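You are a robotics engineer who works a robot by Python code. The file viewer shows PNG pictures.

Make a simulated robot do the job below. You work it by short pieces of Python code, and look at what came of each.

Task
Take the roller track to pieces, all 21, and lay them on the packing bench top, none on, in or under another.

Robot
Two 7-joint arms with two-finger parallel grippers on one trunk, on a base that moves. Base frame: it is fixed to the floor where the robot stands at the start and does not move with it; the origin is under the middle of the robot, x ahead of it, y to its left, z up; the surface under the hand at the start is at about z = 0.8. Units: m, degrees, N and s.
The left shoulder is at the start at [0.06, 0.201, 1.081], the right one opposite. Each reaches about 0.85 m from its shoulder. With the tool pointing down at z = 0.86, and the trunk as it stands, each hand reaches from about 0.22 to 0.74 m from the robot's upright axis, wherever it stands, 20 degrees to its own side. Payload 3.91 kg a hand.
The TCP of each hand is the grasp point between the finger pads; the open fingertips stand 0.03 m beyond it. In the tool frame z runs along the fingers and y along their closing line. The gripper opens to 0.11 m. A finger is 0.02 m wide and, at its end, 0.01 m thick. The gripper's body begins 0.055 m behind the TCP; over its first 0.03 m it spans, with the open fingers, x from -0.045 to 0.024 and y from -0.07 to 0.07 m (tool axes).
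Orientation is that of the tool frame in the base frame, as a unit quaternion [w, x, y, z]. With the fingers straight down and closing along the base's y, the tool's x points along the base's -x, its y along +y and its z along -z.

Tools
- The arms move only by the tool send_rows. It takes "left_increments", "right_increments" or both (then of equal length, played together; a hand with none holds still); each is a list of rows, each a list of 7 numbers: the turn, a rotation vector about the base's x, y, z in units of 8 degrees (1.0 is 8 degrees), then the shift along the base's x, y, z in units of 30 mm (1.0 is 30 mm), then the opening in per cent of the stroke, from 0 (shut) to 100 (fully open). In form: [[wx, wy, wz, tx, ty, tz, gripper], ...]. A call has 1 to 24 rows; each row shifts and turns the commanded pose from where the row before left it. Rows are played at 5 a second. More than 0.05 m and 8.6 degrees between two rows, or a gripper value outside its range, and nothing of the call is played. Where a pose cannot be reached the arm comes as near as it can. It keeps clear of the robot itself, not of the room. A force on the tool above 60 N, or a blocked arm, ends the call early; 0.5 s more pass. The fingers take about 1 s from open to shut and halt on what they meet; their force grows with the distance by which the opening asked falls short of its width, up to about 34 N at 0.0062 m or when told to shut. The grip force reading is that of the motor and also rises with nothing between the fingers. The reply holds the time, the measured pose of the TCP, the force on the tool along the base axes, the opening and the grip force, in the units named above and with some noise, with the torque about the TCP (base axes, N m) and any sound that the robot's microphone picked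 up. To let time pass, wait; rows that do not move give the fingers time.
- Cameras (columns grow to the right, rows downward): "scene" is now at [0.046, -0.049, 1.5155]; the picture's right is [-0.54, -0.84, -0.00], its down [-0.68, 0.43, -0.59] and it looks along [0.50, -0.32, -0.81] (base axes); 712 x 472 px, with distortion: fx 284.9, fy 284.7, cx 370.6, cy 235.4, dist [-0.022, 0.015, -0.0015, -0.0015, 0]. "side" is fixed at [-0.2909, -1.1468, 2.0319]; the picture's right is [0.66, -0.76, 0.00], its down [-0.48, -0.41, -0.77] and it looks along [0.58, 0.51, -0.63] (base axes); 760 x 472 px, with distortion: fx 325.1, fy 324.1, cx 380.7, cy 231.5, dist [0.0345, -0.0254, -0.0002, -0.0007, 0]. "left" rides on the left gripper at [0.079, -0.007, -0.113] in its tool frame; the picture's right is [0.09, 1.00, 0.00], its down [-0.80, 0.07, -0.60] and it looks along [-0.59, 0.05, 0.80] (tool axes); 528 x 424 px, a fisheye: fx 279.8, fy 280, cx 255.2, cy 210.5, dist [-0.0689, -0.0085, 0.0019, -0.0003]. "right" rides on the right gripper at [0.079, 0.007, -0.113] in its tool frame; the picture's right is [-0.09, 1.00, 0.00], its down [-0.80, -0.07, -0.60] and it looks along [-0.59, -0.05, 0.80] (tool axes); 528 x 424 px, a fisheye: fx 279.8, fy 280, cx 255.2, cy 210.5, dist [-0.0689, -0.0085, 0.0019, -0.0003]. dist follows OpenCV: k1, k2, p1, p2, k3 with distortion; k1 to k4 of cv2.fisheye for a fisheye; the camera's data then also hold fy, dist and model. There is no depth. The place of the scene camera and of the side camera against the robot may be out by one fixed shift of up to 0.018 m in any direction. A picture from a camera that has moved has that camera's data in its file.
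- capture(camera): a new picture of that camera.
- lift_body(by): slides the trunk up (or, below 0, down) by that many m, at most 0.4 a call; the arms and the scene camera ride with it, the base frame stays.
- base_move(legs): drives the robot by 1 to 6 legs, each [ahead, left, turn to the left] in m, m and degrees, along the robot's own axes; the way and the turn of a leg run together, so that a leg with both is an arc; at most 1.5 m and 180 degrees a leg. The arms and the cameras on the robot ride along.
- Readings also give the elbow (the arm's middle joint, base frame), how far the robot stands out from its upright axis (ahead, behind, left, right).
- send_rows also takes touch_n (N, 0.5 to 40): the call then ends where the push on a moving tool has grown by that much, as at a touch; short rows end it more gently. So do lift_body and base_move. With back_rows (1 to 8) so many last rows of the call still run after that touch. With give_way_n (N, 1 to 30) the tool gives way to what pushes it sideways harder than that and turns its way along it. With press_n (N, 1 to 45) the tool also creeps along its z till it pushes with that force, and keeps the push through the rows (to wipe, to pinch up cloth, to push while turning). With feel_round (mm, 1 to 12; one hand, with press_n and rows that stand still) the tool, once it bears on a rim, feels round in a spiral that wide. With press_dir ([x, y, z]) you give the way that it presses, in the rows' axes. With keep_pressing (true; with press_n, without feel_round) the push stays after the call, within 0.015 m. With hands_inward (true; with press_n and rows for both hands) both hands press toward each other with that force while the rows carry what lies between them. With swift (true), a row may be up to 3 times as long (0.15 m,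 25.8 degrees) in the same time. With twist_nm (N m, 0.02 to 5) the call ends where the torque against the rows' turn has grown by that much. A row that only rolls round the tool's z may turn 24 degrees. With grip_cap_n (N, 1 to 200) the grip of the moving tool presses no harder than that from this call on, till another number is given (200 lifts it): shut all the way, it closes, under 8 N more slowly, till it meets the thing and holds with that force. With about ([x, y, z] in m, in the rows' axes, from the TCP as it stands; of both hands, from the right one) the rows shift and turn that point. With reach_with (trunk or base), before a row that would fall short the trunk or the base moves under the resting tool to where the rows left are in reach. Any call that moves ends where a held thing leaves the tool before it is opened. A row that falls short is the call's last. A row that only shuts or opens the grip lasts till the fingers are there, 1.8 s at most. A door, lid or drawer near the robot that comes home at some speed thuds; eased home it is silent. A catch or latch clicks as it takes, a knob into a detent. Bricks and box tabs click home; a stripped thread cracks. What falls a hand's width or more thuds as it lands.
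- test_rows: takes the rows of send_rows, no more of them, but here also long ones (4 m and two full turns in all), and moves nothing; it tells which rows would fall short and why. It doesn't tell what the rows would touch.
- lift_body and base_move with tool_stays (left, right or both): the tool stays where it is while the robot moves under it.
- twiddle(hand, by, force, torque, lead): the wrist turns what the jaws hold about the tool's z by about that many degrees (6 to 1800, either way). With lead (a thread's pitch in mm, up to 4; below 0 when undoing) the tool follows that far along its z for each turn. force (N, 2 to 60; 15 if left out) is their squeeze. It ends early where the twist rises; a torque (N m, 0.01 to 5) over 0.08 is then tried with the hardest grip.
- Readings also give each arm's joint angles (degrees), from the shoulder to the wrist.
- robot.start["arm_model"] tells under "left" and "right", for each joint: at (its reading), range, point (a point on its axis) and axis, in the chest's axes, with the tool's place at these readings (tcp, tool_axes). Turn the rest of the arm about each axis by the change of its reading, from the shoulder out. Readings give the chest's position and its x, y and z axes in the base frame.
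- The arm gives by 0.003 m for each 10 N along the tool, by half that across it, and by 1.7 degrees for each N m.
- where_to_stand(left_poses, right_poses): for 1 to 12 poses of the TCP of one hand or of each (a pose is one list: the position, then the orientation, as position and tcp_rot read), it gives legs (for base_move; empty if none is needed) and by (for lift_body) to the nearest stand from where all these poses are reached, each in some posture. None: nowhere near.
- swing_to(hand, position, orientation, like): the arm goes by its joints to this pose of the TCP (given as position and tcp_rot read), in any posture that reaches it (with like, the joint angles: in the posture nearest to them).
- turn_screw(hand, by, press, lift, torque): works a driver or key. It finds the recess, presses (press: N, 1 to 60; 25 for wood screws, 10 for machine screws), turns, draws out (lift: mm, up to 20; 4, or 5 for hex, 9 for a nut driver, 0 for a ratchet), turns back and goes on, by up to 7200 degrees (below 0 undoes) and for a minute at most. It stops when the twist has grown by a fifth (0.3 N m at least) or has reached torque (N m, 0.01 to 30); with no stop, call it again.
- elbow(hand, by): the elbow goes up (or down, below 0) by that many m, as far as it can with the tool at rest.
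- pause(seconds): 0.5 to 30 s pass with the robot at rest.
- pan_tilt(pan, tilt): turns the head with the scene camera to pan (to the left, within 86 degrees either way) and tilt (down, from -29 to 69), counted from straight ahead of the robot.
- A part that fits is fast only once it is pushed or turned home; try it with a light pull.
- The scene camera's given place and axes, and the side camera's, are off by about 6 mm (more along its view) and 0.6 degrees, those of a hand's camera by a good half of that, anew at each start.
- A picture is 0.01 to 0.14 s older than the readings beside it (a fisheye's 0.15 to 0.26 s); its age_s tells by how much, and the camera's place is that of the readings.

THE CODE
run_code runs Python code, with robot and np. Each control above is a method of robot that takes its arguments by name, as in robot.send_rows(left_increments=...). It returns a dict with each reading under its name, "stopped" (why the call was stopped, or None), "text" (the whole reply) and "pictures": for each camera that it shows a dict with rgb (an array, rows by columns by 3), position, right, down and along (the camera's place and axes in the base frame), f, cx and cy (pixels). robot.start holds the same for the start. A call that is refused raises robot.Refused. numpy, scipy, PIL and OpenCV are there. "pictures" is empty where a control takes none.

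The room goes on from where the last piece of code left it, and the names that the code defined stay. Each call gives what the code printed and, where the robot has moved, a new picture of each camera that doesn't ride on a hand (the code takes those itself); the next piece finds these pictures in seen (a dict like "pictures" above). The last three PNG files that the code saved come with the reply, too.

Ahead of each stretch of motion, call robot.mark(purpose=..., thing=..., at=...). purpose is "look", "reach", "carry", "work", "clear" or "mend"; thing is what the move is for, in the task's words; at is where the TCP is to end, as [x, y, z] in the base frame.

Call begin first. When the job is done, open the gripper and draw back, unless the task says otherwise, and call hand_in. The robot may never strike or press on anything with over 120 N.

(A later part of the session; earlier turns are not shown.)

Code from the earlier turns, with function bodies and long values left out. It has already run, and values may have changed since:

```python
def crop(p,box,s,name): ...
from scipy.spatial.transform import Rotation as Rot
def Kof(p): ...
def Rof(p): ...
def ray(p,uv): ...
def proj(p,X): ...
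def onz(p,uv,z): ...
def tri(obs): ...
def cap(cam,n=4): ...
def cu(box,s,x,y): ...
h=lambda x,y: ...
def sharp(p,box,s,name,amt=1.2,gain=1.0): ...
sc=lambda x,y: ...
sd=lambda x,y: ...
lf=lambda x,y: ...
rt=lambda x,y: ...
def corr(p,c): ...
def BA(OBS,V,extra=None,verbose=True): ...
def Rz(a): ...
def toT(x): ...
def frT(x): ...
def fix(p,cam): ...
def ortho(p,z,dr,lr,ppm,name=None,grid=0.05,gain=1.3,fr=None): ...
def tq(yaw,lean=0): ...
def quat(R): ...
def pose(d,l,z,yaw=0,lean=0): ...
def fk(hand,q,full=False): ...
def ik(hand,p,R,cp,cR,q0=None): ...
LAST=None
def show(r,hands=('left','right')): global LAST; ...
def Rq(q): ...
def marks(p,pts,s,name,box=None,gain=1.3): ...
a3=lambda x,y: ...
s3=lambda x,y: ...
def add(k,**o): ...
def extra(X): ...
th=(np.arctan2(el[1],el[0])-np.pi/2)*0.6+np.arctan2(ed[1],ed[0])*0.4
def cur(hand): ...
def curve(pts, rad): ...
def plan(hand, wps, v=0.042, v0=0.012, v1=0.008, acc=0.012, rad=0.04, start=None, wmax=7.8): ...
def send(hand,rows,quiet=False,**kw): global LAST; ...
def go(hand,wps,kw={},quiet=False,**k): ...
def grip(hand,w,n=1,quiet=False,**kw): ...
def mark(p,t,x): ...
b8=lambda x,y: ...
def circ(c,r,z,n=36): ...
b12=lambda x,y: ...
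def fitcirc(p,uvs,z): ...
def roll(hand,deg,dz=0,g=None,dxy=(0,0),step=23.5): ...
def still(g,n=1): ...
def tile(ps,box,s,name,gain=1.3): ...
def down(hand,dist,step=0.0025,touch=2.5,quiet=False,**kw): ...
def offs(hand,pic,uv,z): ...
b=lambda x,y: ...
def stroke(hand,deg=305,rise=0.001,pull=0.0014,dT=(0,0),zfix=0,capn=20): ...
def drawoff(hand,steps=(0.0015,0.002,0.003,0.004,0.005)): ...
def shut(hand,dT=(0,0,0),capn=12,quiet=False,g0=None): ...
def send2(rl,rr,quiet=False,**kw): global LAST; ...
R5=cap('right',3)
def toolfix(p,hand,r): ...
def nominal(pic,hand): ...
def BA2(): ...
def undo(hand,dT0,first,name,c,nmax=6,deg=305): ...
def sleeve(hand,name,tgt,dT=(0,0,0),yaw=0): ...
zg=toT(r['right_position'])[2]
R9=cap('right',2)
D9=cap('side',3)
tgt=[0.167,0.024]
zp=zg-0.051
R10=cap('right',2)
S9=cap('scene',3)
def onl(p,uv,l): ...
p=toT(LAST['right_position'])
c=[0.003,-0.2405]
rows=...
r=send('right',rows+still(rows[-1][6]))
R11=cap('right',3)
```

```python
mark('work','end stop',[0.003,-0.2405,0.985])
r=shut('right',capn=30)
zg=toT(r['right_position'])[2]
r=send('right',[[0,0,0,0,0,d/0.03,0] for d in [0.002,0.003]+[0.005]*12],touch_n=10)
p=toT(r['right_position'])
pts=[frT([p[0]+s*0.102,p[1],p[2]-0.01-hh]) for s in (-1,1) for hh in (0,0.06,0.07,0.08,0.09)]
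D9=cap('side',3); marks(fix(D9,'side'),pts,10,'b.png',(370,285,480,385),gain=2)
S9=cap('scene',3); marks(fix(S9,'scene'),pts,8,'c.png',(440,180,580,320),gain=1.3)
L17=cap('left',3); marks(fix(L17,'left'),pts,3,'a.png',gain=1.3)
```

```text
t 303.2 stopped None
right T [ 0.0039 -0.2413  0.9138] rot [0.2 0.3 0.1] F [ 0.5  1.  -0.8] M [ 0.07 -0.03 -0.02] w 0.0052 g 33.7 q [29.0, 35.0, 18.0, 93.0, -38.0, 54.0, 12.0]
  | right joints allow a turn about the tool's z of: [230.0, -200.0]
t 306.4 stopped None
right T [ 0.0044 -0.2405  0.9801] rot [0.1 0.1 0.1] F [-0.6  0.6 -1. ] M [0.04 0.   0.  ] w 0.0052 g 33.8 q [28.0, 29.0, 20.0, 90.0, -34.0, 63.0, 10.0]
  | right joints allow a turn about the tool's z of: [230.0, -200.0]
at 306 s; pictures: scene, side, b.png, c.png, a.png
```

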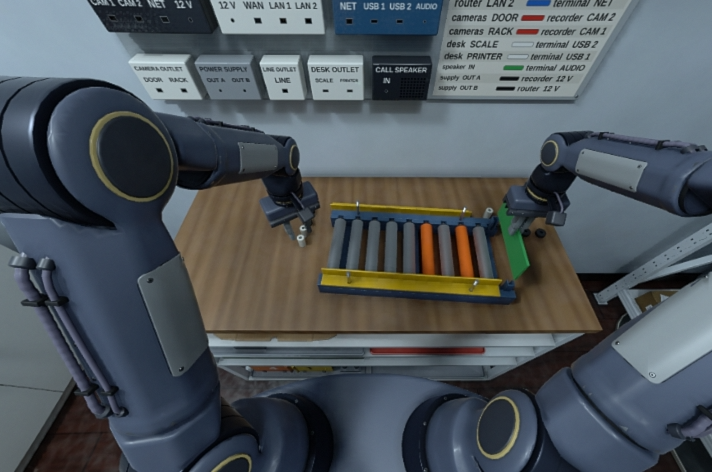

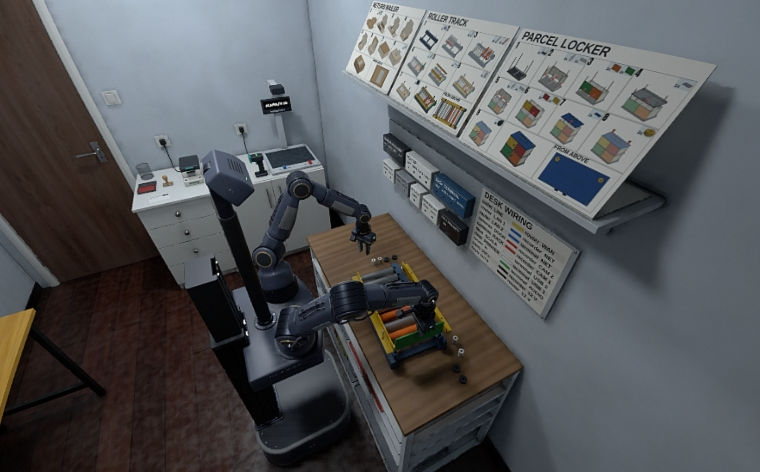

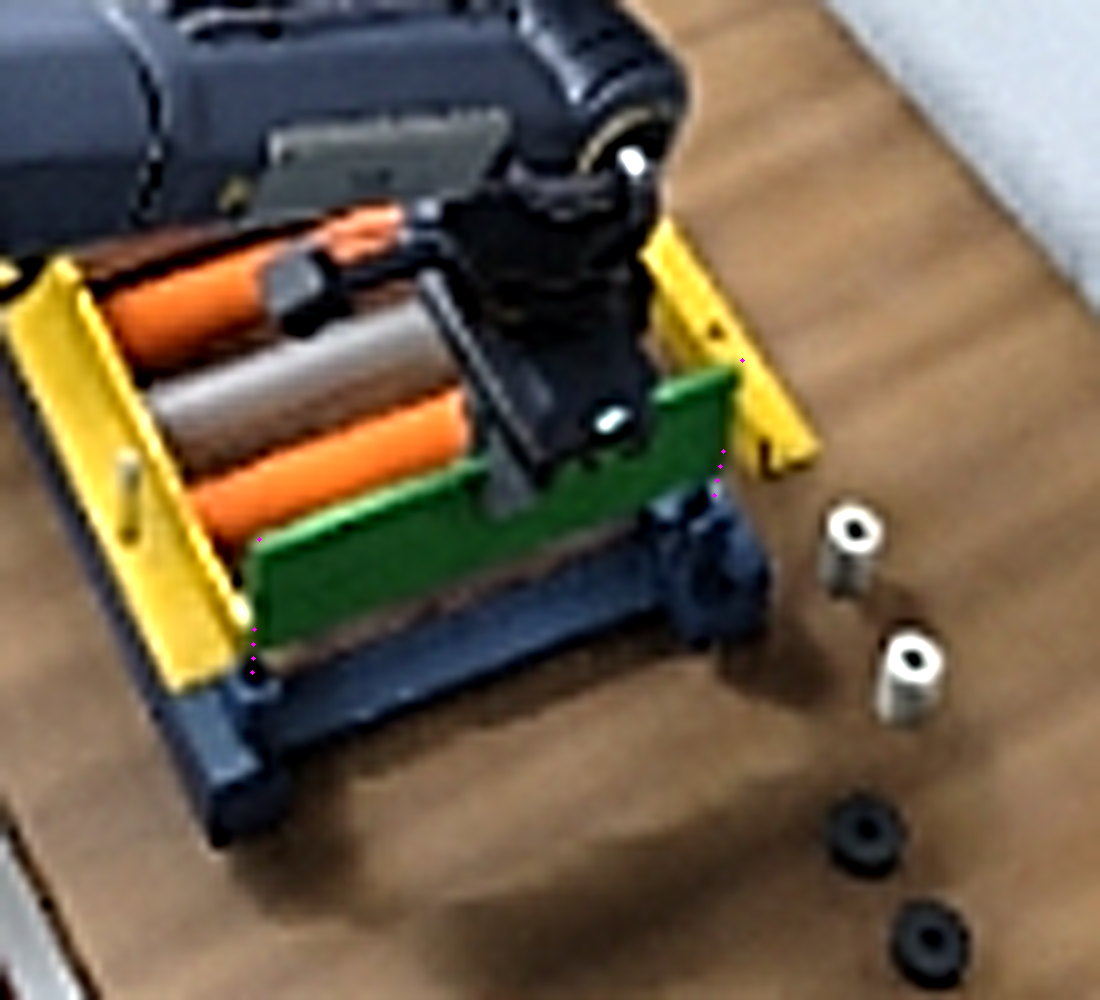

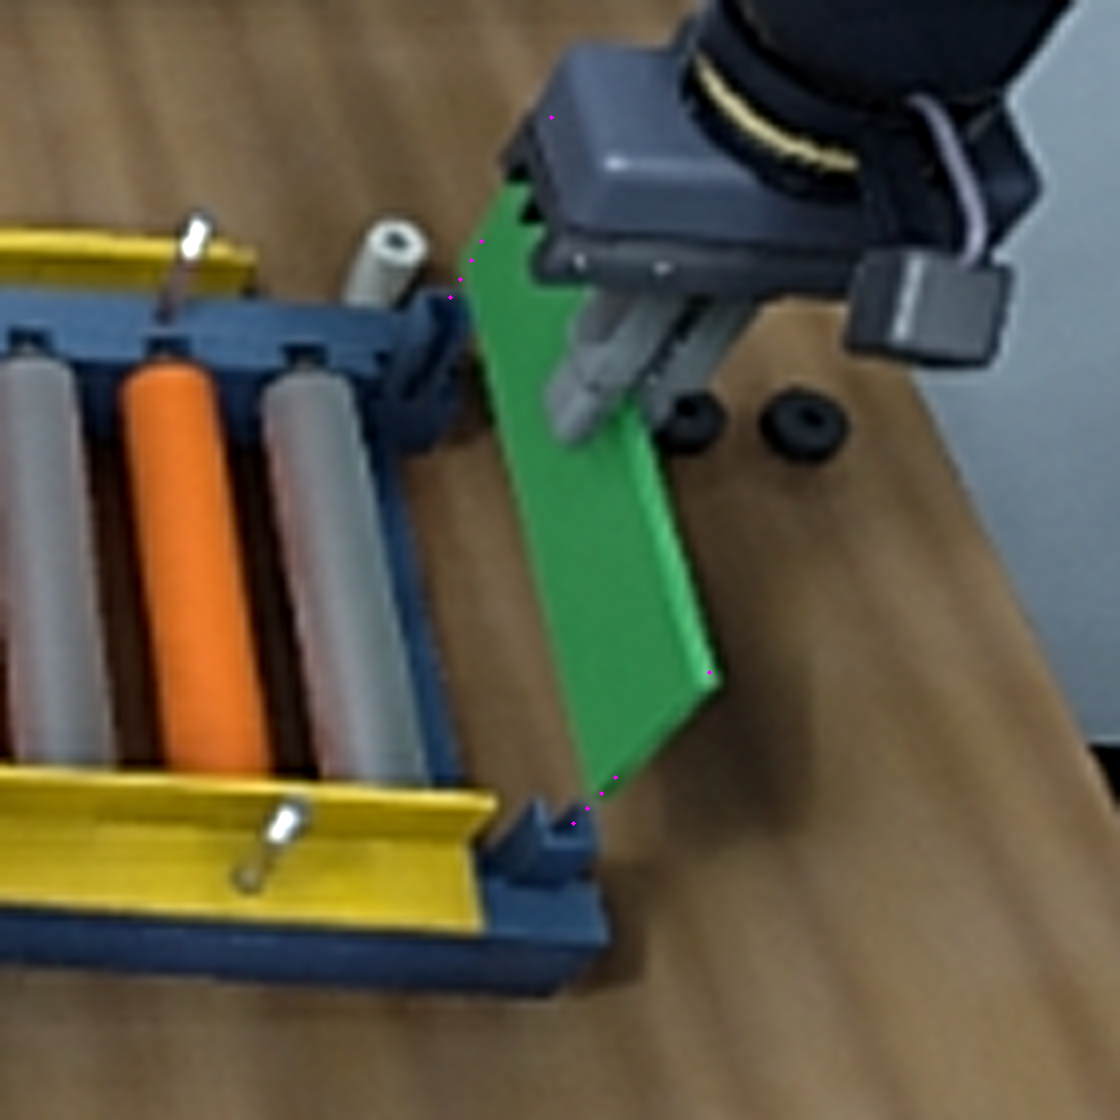

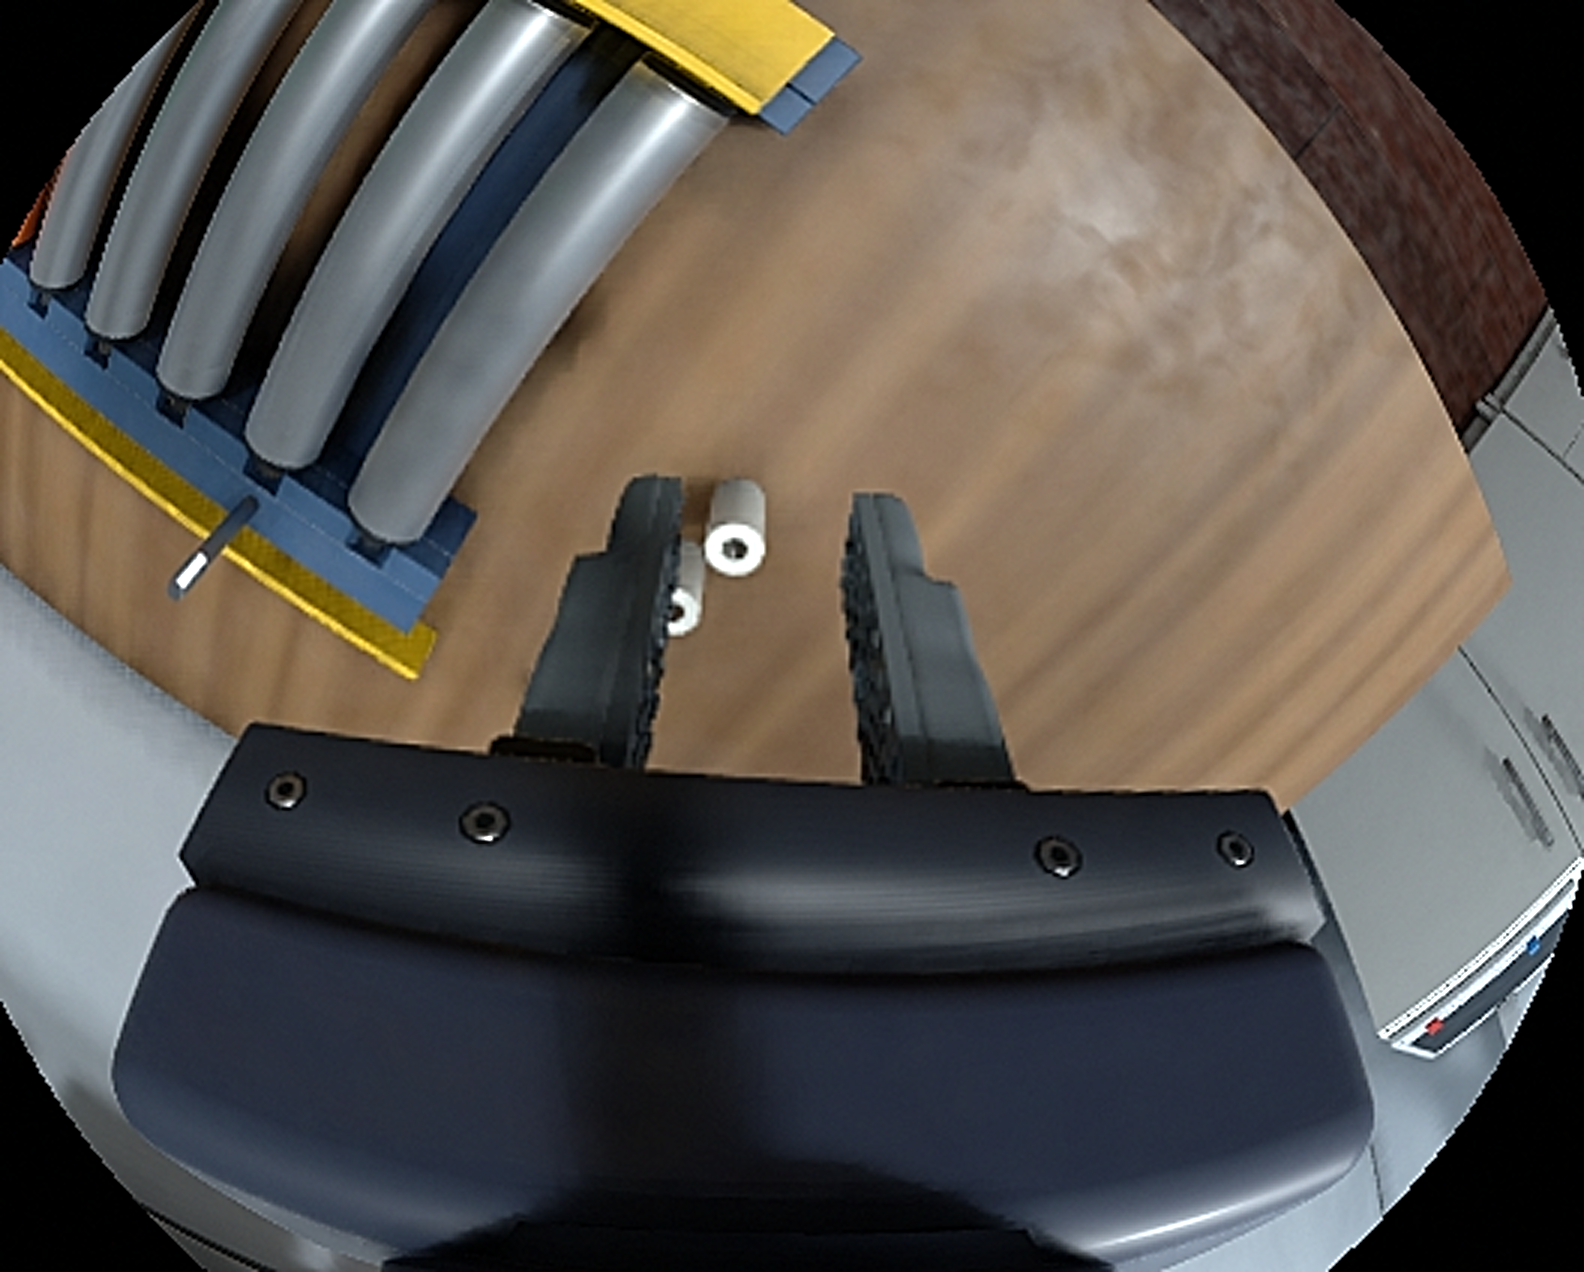

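```python
def tside(beta,yaw): return Rz(th+np.radians(yaw))@Rot.from_rotvec([np.radians(beta),0,0]).as_matrix()@np.diag([-1.,1,-1])
Rl=tside(43,3.8); piv=frT([-0.035,-0.325,0.80]); tcp=toT(piv-0.082*Rl[:,2]+0.003*Rl[:,1]); print(tcp)
mark('carry','end stop',tcp)
rows=plan('right',[([-0.025,-0.372,0.98],tside(30,3)),(tcp+[0,0,0.009],Rl)],rad=0.05,v=0.035,v0=0.008,acc=0.009)
p,R=cur('right')
for w in rows:
    p=p+np.array(w[3:6])*0.03; R=Rot.from_rotvec(np.radians(np.array(w[:3])*8)).as_matrix()@R; print(toT(p+0.082*R[:,2]).round(3))
t=robot.test_rows(right_increments=rows)['text']; print(t); assert 'every row is in reach' in t
r=send('right',rows)
r=down('right',0.02,touch=2.5)
R12=cap('right',2); marks(fix(R12,'right'),[],2.5,'a.png',gain=1.4)
D9=cap('side',3); marks(fix(D9,'side'),[],7,'b.png',(370,290,520,430),gain=2)
```

```text
[-0.03143912 -0.37861168  0.862017  ]
[ 0.002 -0.248  0.898]
[-0.003 -0.26   0.899]
[-0.008 -0.277  0.9  ]
[-0.016 -0.298  0.903]
[-0.022 -0.314  0.901]
[-0.028 -0.325  0.887]
[-0.031 -0.327  0.86 ]
[-0.033 -0.325  0.837]
[-0.034 -0.324  0.821]
[-0.035 -0.323  0.811]
every row is in reach
t 309.0 stopped None
right T [-0.0338 -0.3787  0.8703] rot [42.8  1.5  3.2] F [-0.   1.2 -1.5] M [-0.03 -0.01 -0.02] w 0.0052 g 33.8 q [61.0, 55.0, 28.0, 59.0, -6.0, 85.0, -39.0]
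  | right joints allow a turn about the tool's z of: [230.0, -150.0]
t 310.8 stopped stopped in row 6 (right hand): the force on the tool changed by as much as was asked; the commanded pose now lies on the row's line, as far along as the tool got
right T [-0.0314 -0.38    0.8599] rot [42.8  1.6  3.3] F [ 0.5 -0.1  0.6] M [ 0.03  0.03 -0.01] w 0.0052 g 33.7 q [61.0, 56.0, 28.0, 58.0, -6.0, 84.0, -40.0]
  | right joints allow a turn about the tool's z of: [230.0, -150.0]
  | stopped in row 6 (right hand): the force on the tool changed by as much as was asked; the commanded pose now lies on the row's line, as far along as the tool got
at 311 s; pictures: scene, side, a.png, b.png
```

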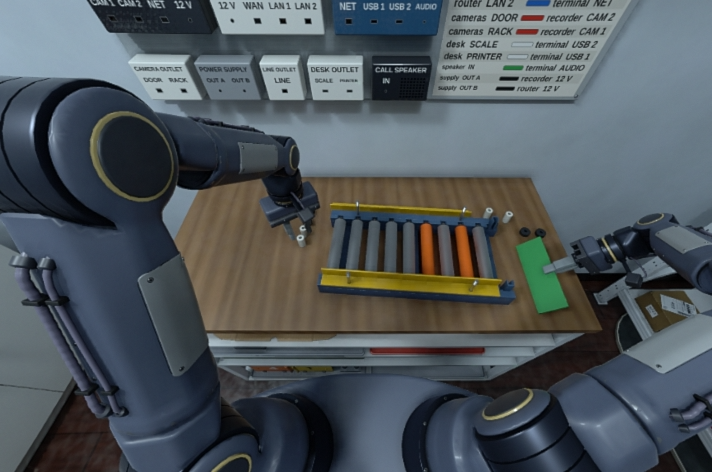

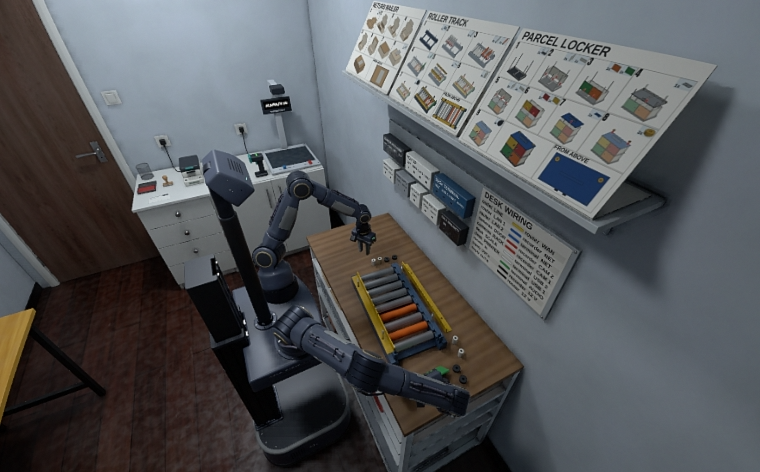

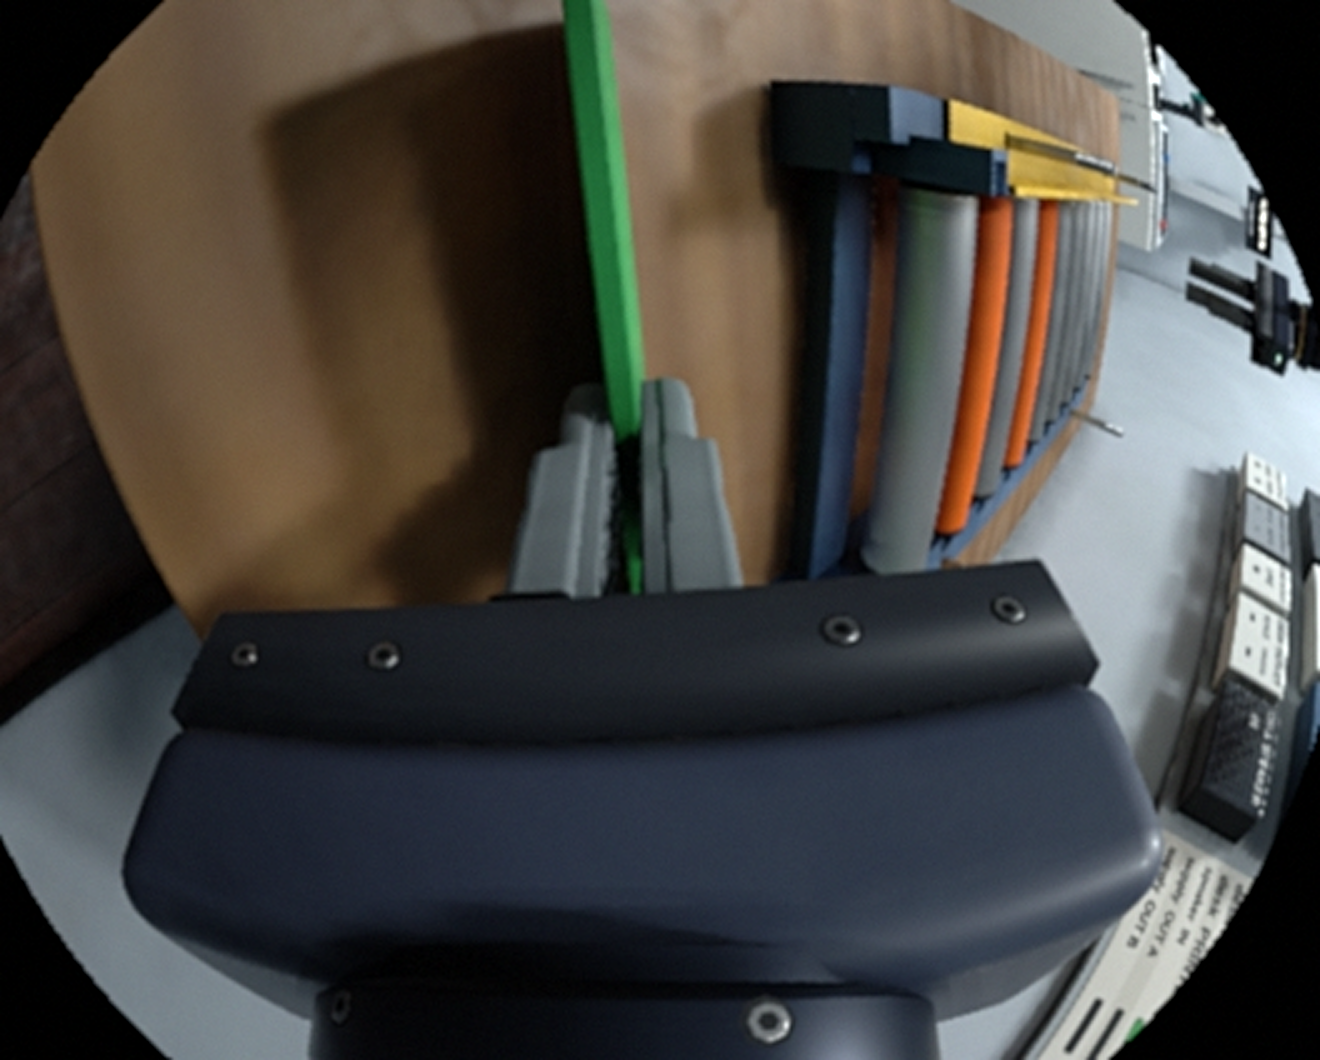

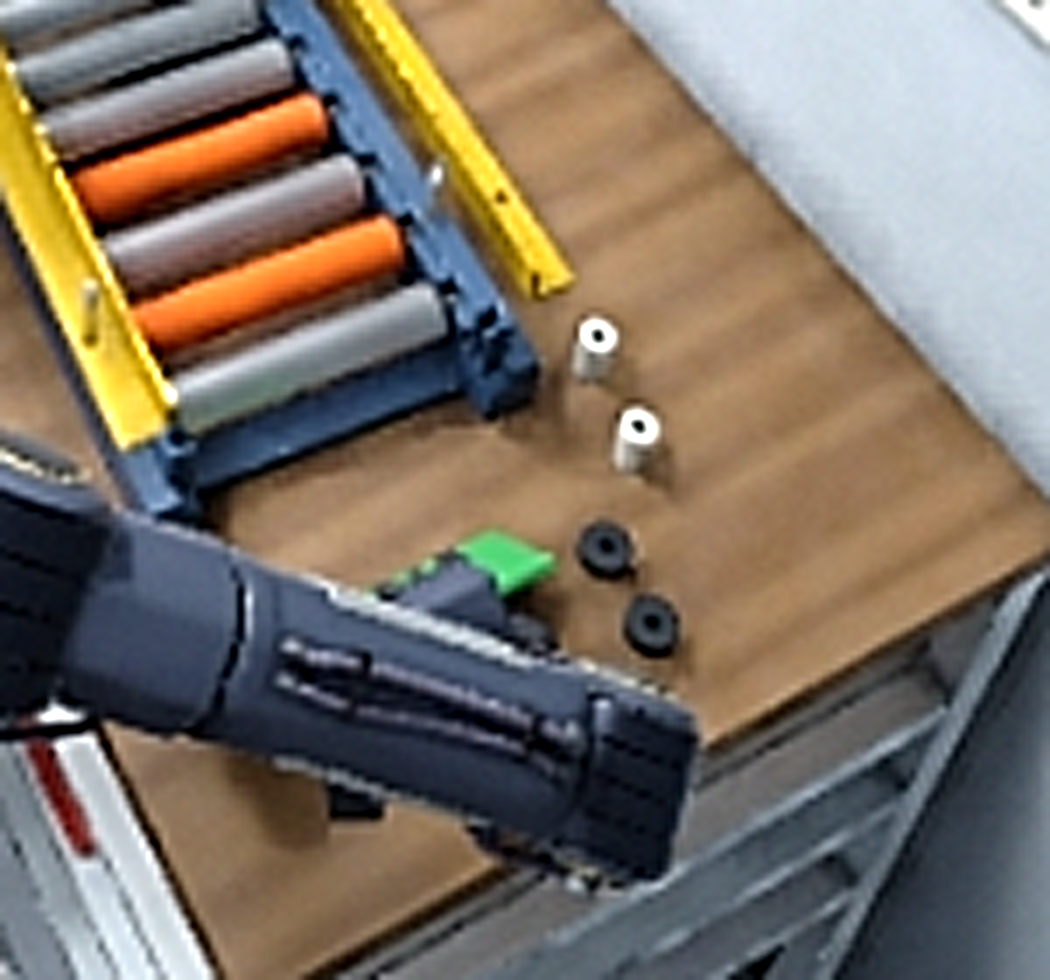

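```python
out=Rz(th+np.radians(3.8))@np.array([0,-1.,0])
mark('carry','end stop',[-0.03,-0.405,0.861])
rows=[[0,0,0,*(out*0.0004/0.03),w/0.11*100] for w in (0.008,0.016,0.026,0.037,0.048,0.059,0.069,0.076,0.079)]
rows+=[[0,0,0,*(out*s/0.03),0.079/0.11*100] for s in (0.001,0.002,0.003,0.004,0.004,0.005,0.005)]
r=send('right',rows)
R13=cap('right',2); marks(fix(R13,'right'),[],2.5,'a.png',(0,0,528,300),gain=1.6)
S9=cap('scene',3); marks(fix(S9,'scene'),[],7,'c.png',(470,200,630,340),gain=1.3)
```

```text
t 314.5 stopped None
right T [-0.0306 -0.4069  0.8595] rot [43.1  1.7  3.3] F [ 0.6 -0.7 -0.6] M [ 0.01  0.03 -0.01] w 0.079 g 0.1 q [61.0, 59.0, 27.0, 50.0, -6.0, 90.0, -42.0]
  | right joints allow a turn about the tool's z of: [230.0, -140.0]
at 314 s; pictures: scene, side, a.png, c.png
```

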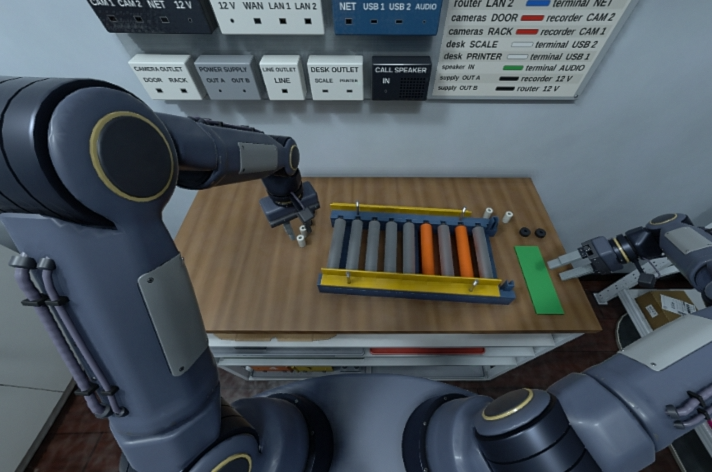

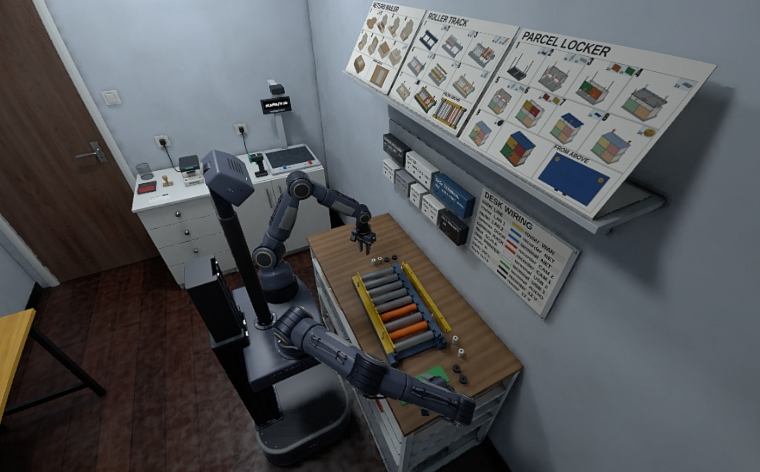

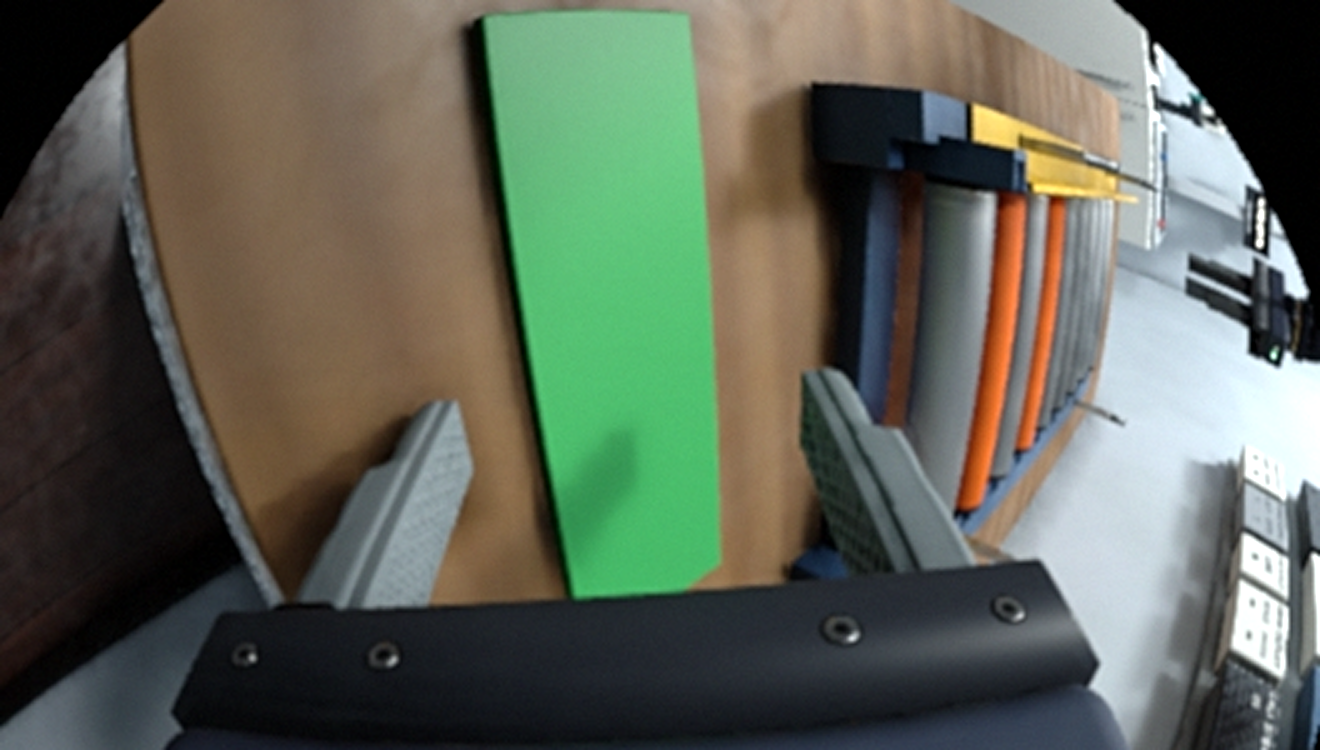

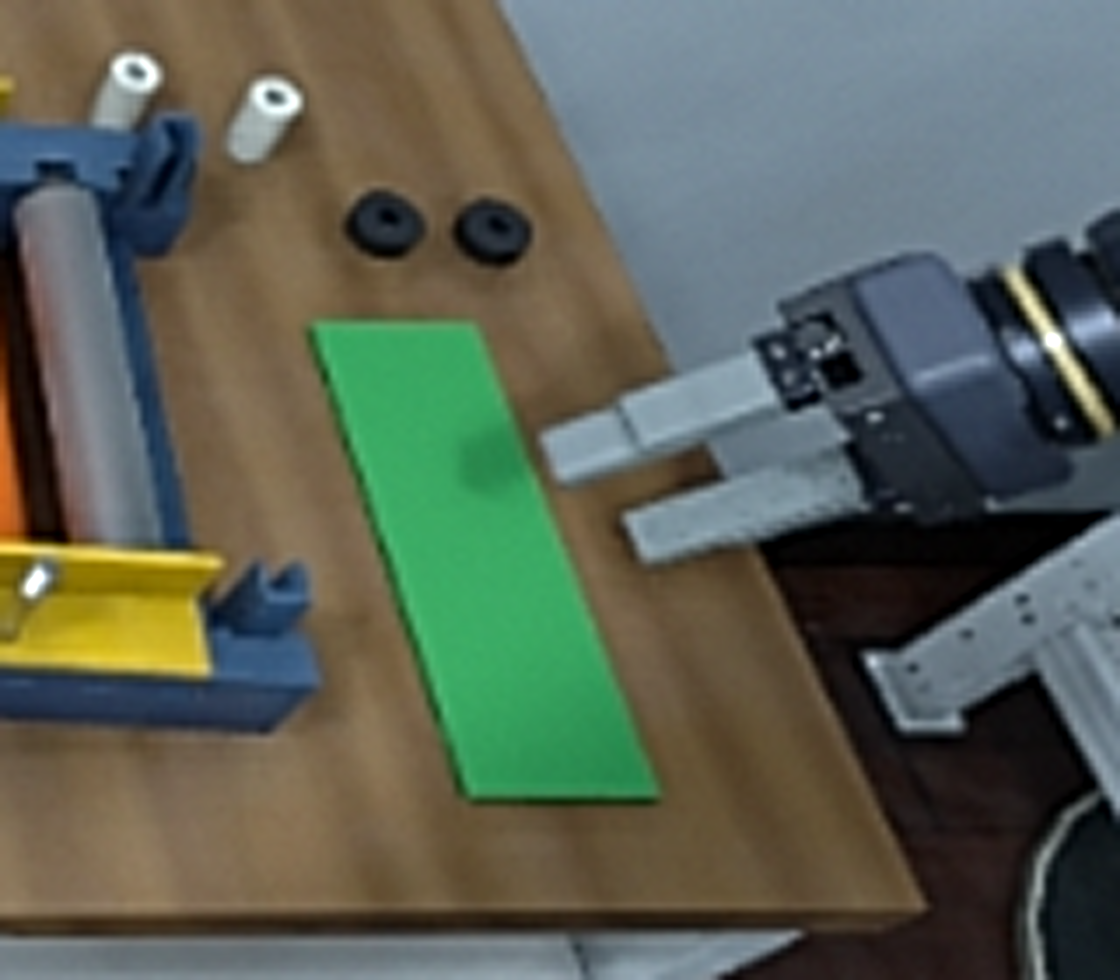

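```python
p=toT(LAST['right_position'])
mark('clear','end stop',[-0.01,-0.35,1.0])
rr=plan('right',[([p[0],p[1]-0.005,0.92],tside(38,3.8)),([-0.01,-0.35,1.0],tq(0),0.041)],rad=0.04,v=0.03)
c=[-0.092,0.0]
mark('reach','near rail',c+[0.892])
rl=plan('left',[([c[0],c[1],0.97],tq(88),0.026),([c[0],c[1],0.8925],tq(90))],rad=0.04); rl+=still(rl[-1][6])
print(len(rl),len(rr),robot.test_rows(left_increments=rl)['text'])
r=send2(rl,rr)
L18=cap('left',3); marks(fix(L18,'left'),[frT([toT(r['left_position'])[0],l,0.88]) for l in np.arange(-0.1,0.25,0.02)],3,'a.png',(0,0,528,330),gain=1.4)
```

```text
12 9 every row is in reach
t 318.6 stopped None
left T [-0.0916  0.0015  0.8929] rot [ 0.4  0.1 89.8] F [ 0.5  0.5 -0.2] M [-0.03 -0.    0.03] w 0.027 g 0.1 q [-62.0, 63.0, -32.0, 91.0, 18.0, 46.0, 114.0]
right T [-0.0089 -0.3498  0.9987] rot [ 0.2 -0.3  0.3] F [ 0.3  0.1 -0.6] M [ 0.02  0.01 -0.01] w 0.0409 g 0.2 q [38.0, 27.0, 18.0, 83.0, -29.0, 66.0, -9.0]
  | left joints allow a turn about the tool's z of: [340.0, -90.0]
  | right joints allow a turn about the tool's z of: [240.0, -180.0]
at 319 s; pictures: scene, side, a.png
```

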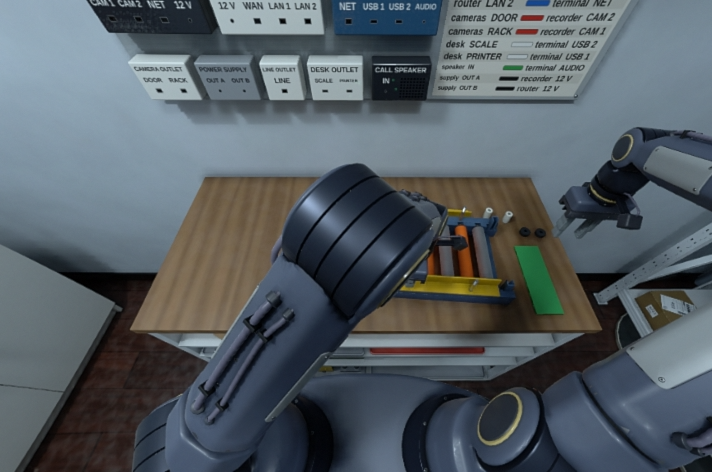

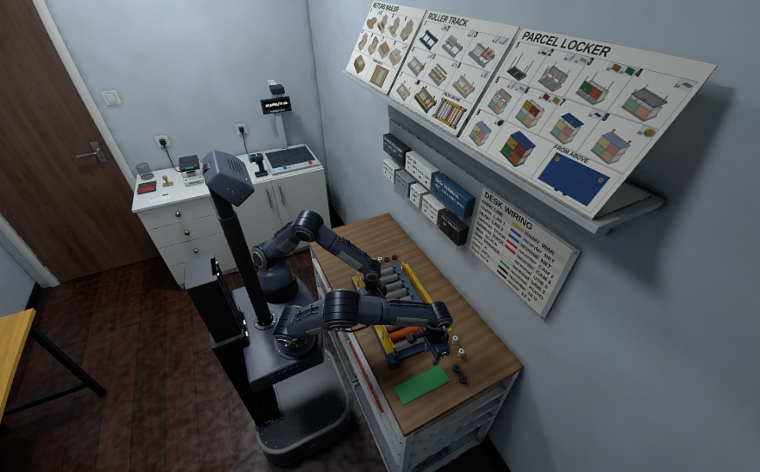

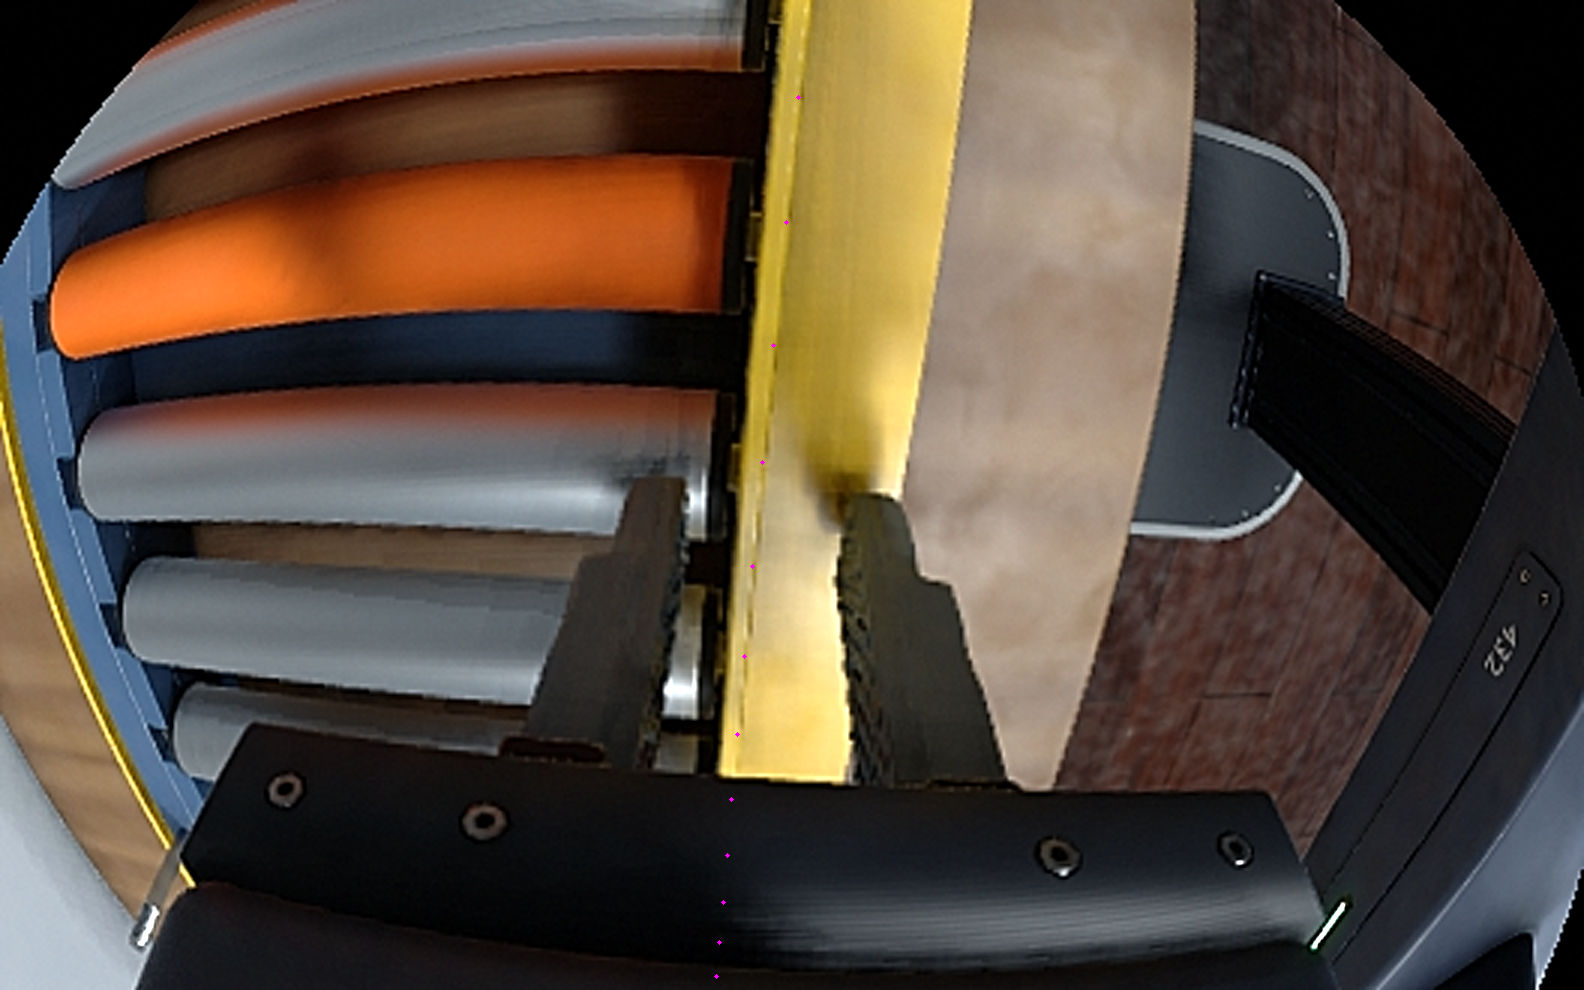

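```python
mark('work','near rail',[-0.09,0.0,0.958])
r=shut('left',(0.0015,0,0),capn=30,g0=15)
zg=toT(r['left_position'])[2]
r=send('left',[[0,0,0,0,0,d/0.03,0] for d in [0.002,0.003]+[0.005]*12],touch_n=10)
assert not r['stopped'] and -5<r['left_force'][2]<-2
p=toT(LAST['left_position']); tgt=[0.02,0.634]; zp=zg-0.051
mark('carry','near rail',tgt+[zp])
rows=plan('left',[([p[0],p[1]+0.005,0.985],),([tgt[0],tgt[1],0.975],tq(5)),([tgt[0],tgt[1],zp+0.009],tq(3.8))],rad=[0.02,0.08],v=0.042,v0=0.008,acc=0.008)
t=robot.test_rows(left_increments=rows[:24])['text']; print(len(rows),t); assert 'every row is in reach' in t
r=send('left',rows)
r=down('left',0.02,touch=4.5)
L19=cap('left',2); marks(fix(L19,'left'),[],2.5,'a.png',gain=1.4)
```

```text
t 319.7 stopped None
left T [-9.150e-02  4.000e-04  8.931e-01] rot [ 0.2 -0.2 89.9] F [3.3 0.3 0.3] M [-0.04 -0.02  0.05] w 0.0037 g 34.1 q [-62.0, 63.0, -32.0, 91.0, 18.0, 46.0, 114.0]
  | left joints allow a turn about the tool's z of: [340.0, -90.0]
t 322.9 stopped None
left T [-9.070e-02 -3.000e-04  9.586e-01] rot [-0.   0.1 89.9] F [ 0.   1.  -1.7] M [ 0.04 -0.   -0.01] w 0.0034 g 34.4 q [-65.0, 56.0, -34.0, 89.0, 16.0, 55.0, 116.0]
  | left joints allow a turn about the tool's z of: [340.0, -80.0]
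Traceback (most recent call last):
  File "code48", line 6, in <module>
    assert not r['stopped'] and -5<r['left_force'][2]<-2
           ^^^^^^^^^^^^^^^^^^^^^^^^^^^^^^^^^^^^^^^^^^^^^
AssertionError
at 323 s; pictures: scene, side
```

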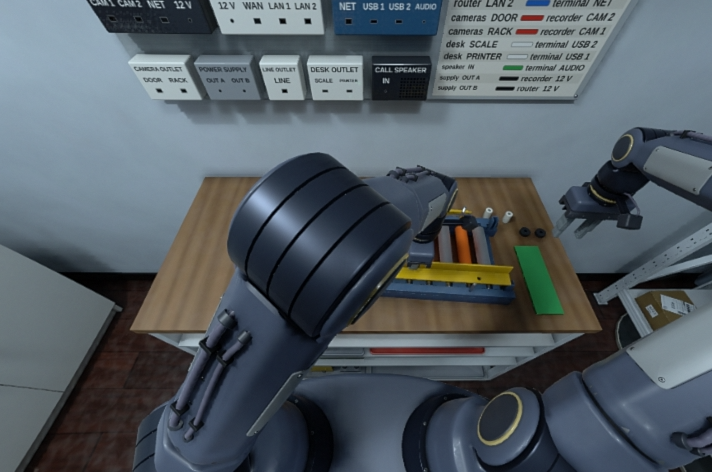

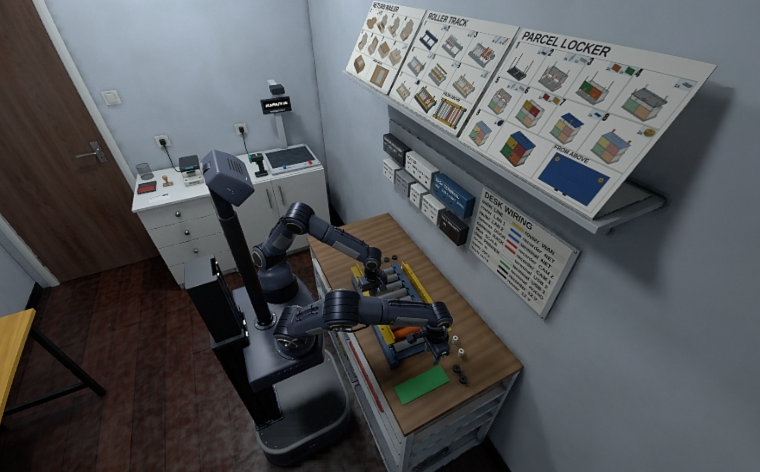

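```python
p=toT(LAST['left_position'])
pts=[frT([p[0]-0.031,s*0.221,0.8545+p[2]-zg]) for s in (-1,1)]+[frT([p[0],s*0.221,0.880+p[2]-zg]) for s in (-1,1)]
D9=cap('side',3); marks(fix(D9,'side'),pts,8,'b.png',(330,245,460,375),gain=2)
S9=cap('scene',3); marks(fix(S9,'scene'),pts,7,'c.png',(380,220,540,320),gain=1.3)
```

```text
at 323 s; pictures: b.png, c.png
```

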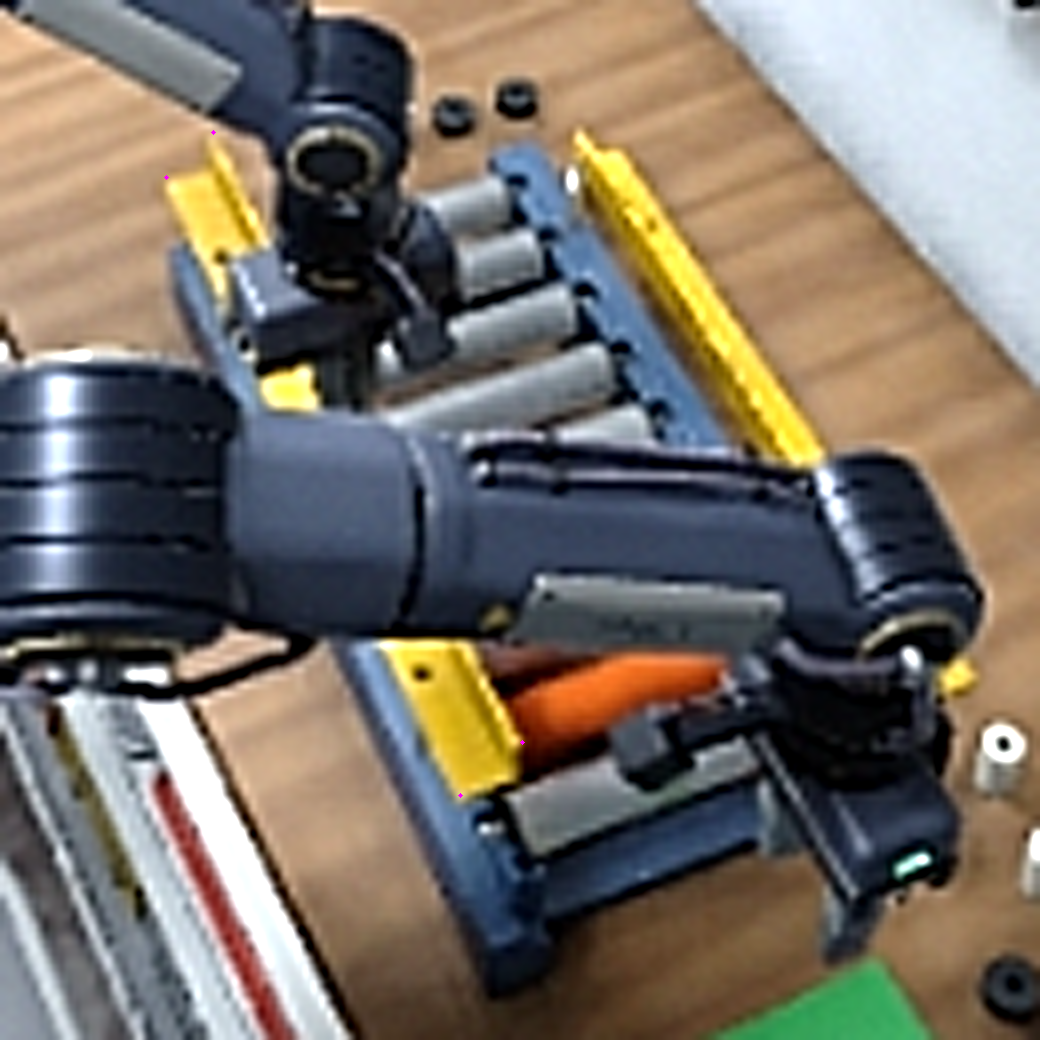

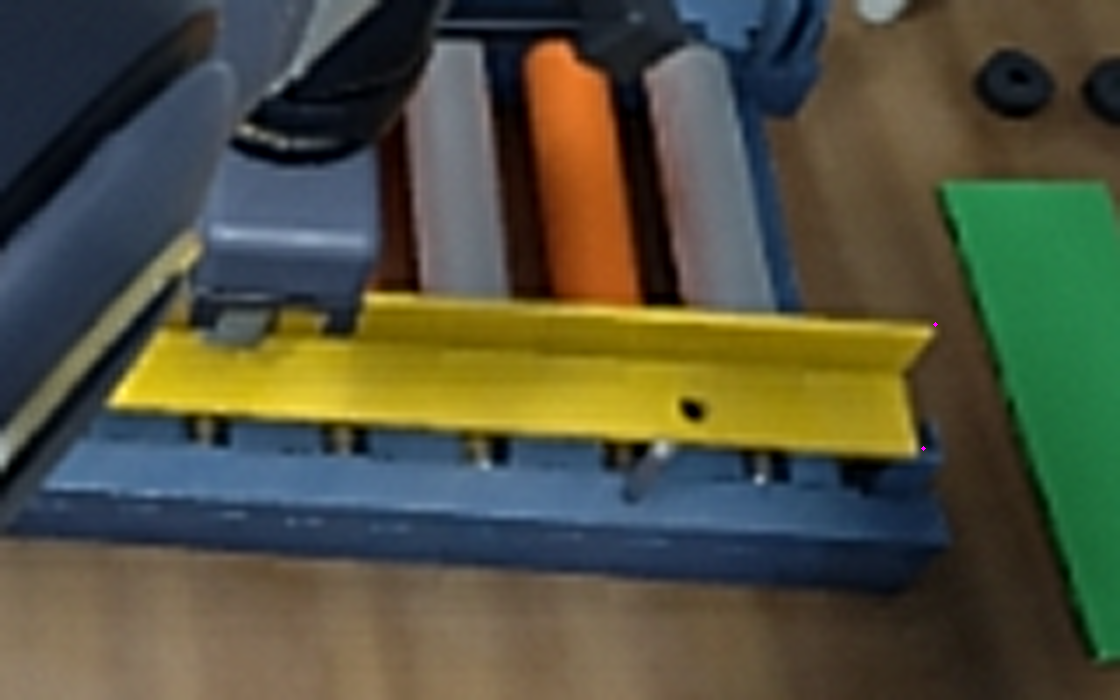

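```python
tgt=[0.02,0.634]; zp=zg-0.051
mark('carry','near rail',tgt+[zp])
rows=plan('left',[([p[0],p[1]+0.005,0.985],),([tgt[0],tgt[1],0.975],tq(5)),([tgt[0],tgt[1],zp+0.009],tq(3.8))],rad=[0.02,0.08],v=0.045,v0=0.008,acc=0.009)
t=robot.test_rows(left_increments=rows[:24])['text']; print(len(rows),t); assert 'every row is in reach' in t
r=send('left',rows)
r=down('left',0.02,touch=4.5)
L19=cap('left',2); marks(fix(L19,'left'),[],2.5,'a.png',gain=1.4)
```

```text
21 every row is in reach
t 327.6 stopped None
left T [0.02   0.6352 0.8509] rot [0.2 0.2 4.2] F [ 0.4 -0.  -3. ] M [ 0.01  0.   -0.01] w 0.0034 g 33.9 q [25.0, 59.0, -18.0, 48.0, -2.0, 62.0, -32.0]
  | left joints allow a turn about the tool's z of: [150.0, -220.0]
t 329.2 stopped stopped in row 6 (left hand): the force on the tool changed by as much as was asked; the commanded pose now lies on the row's line, as far along as the tool got
left T [0.0213 0.6355 0.8414] rot [ 0.2 -0.1  4. ] F [-0.5 -0.3 -2.1] M [-0.03  0.19  0.  ] w 0.0034 g 33.9 q [25.0, 59.0, -18.0, 49.0, -2.0, 61.0, -32.0]
  | left joints allow a turn about the tool's z of: [150.0, -220.0]
  | stopped in row 6 (left hand): the force on the tool changed by as much as was asked; the commanded pose now lies on the row's line, as far along as the tool got
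at 329 s; pictures: scene, side, a.png
```

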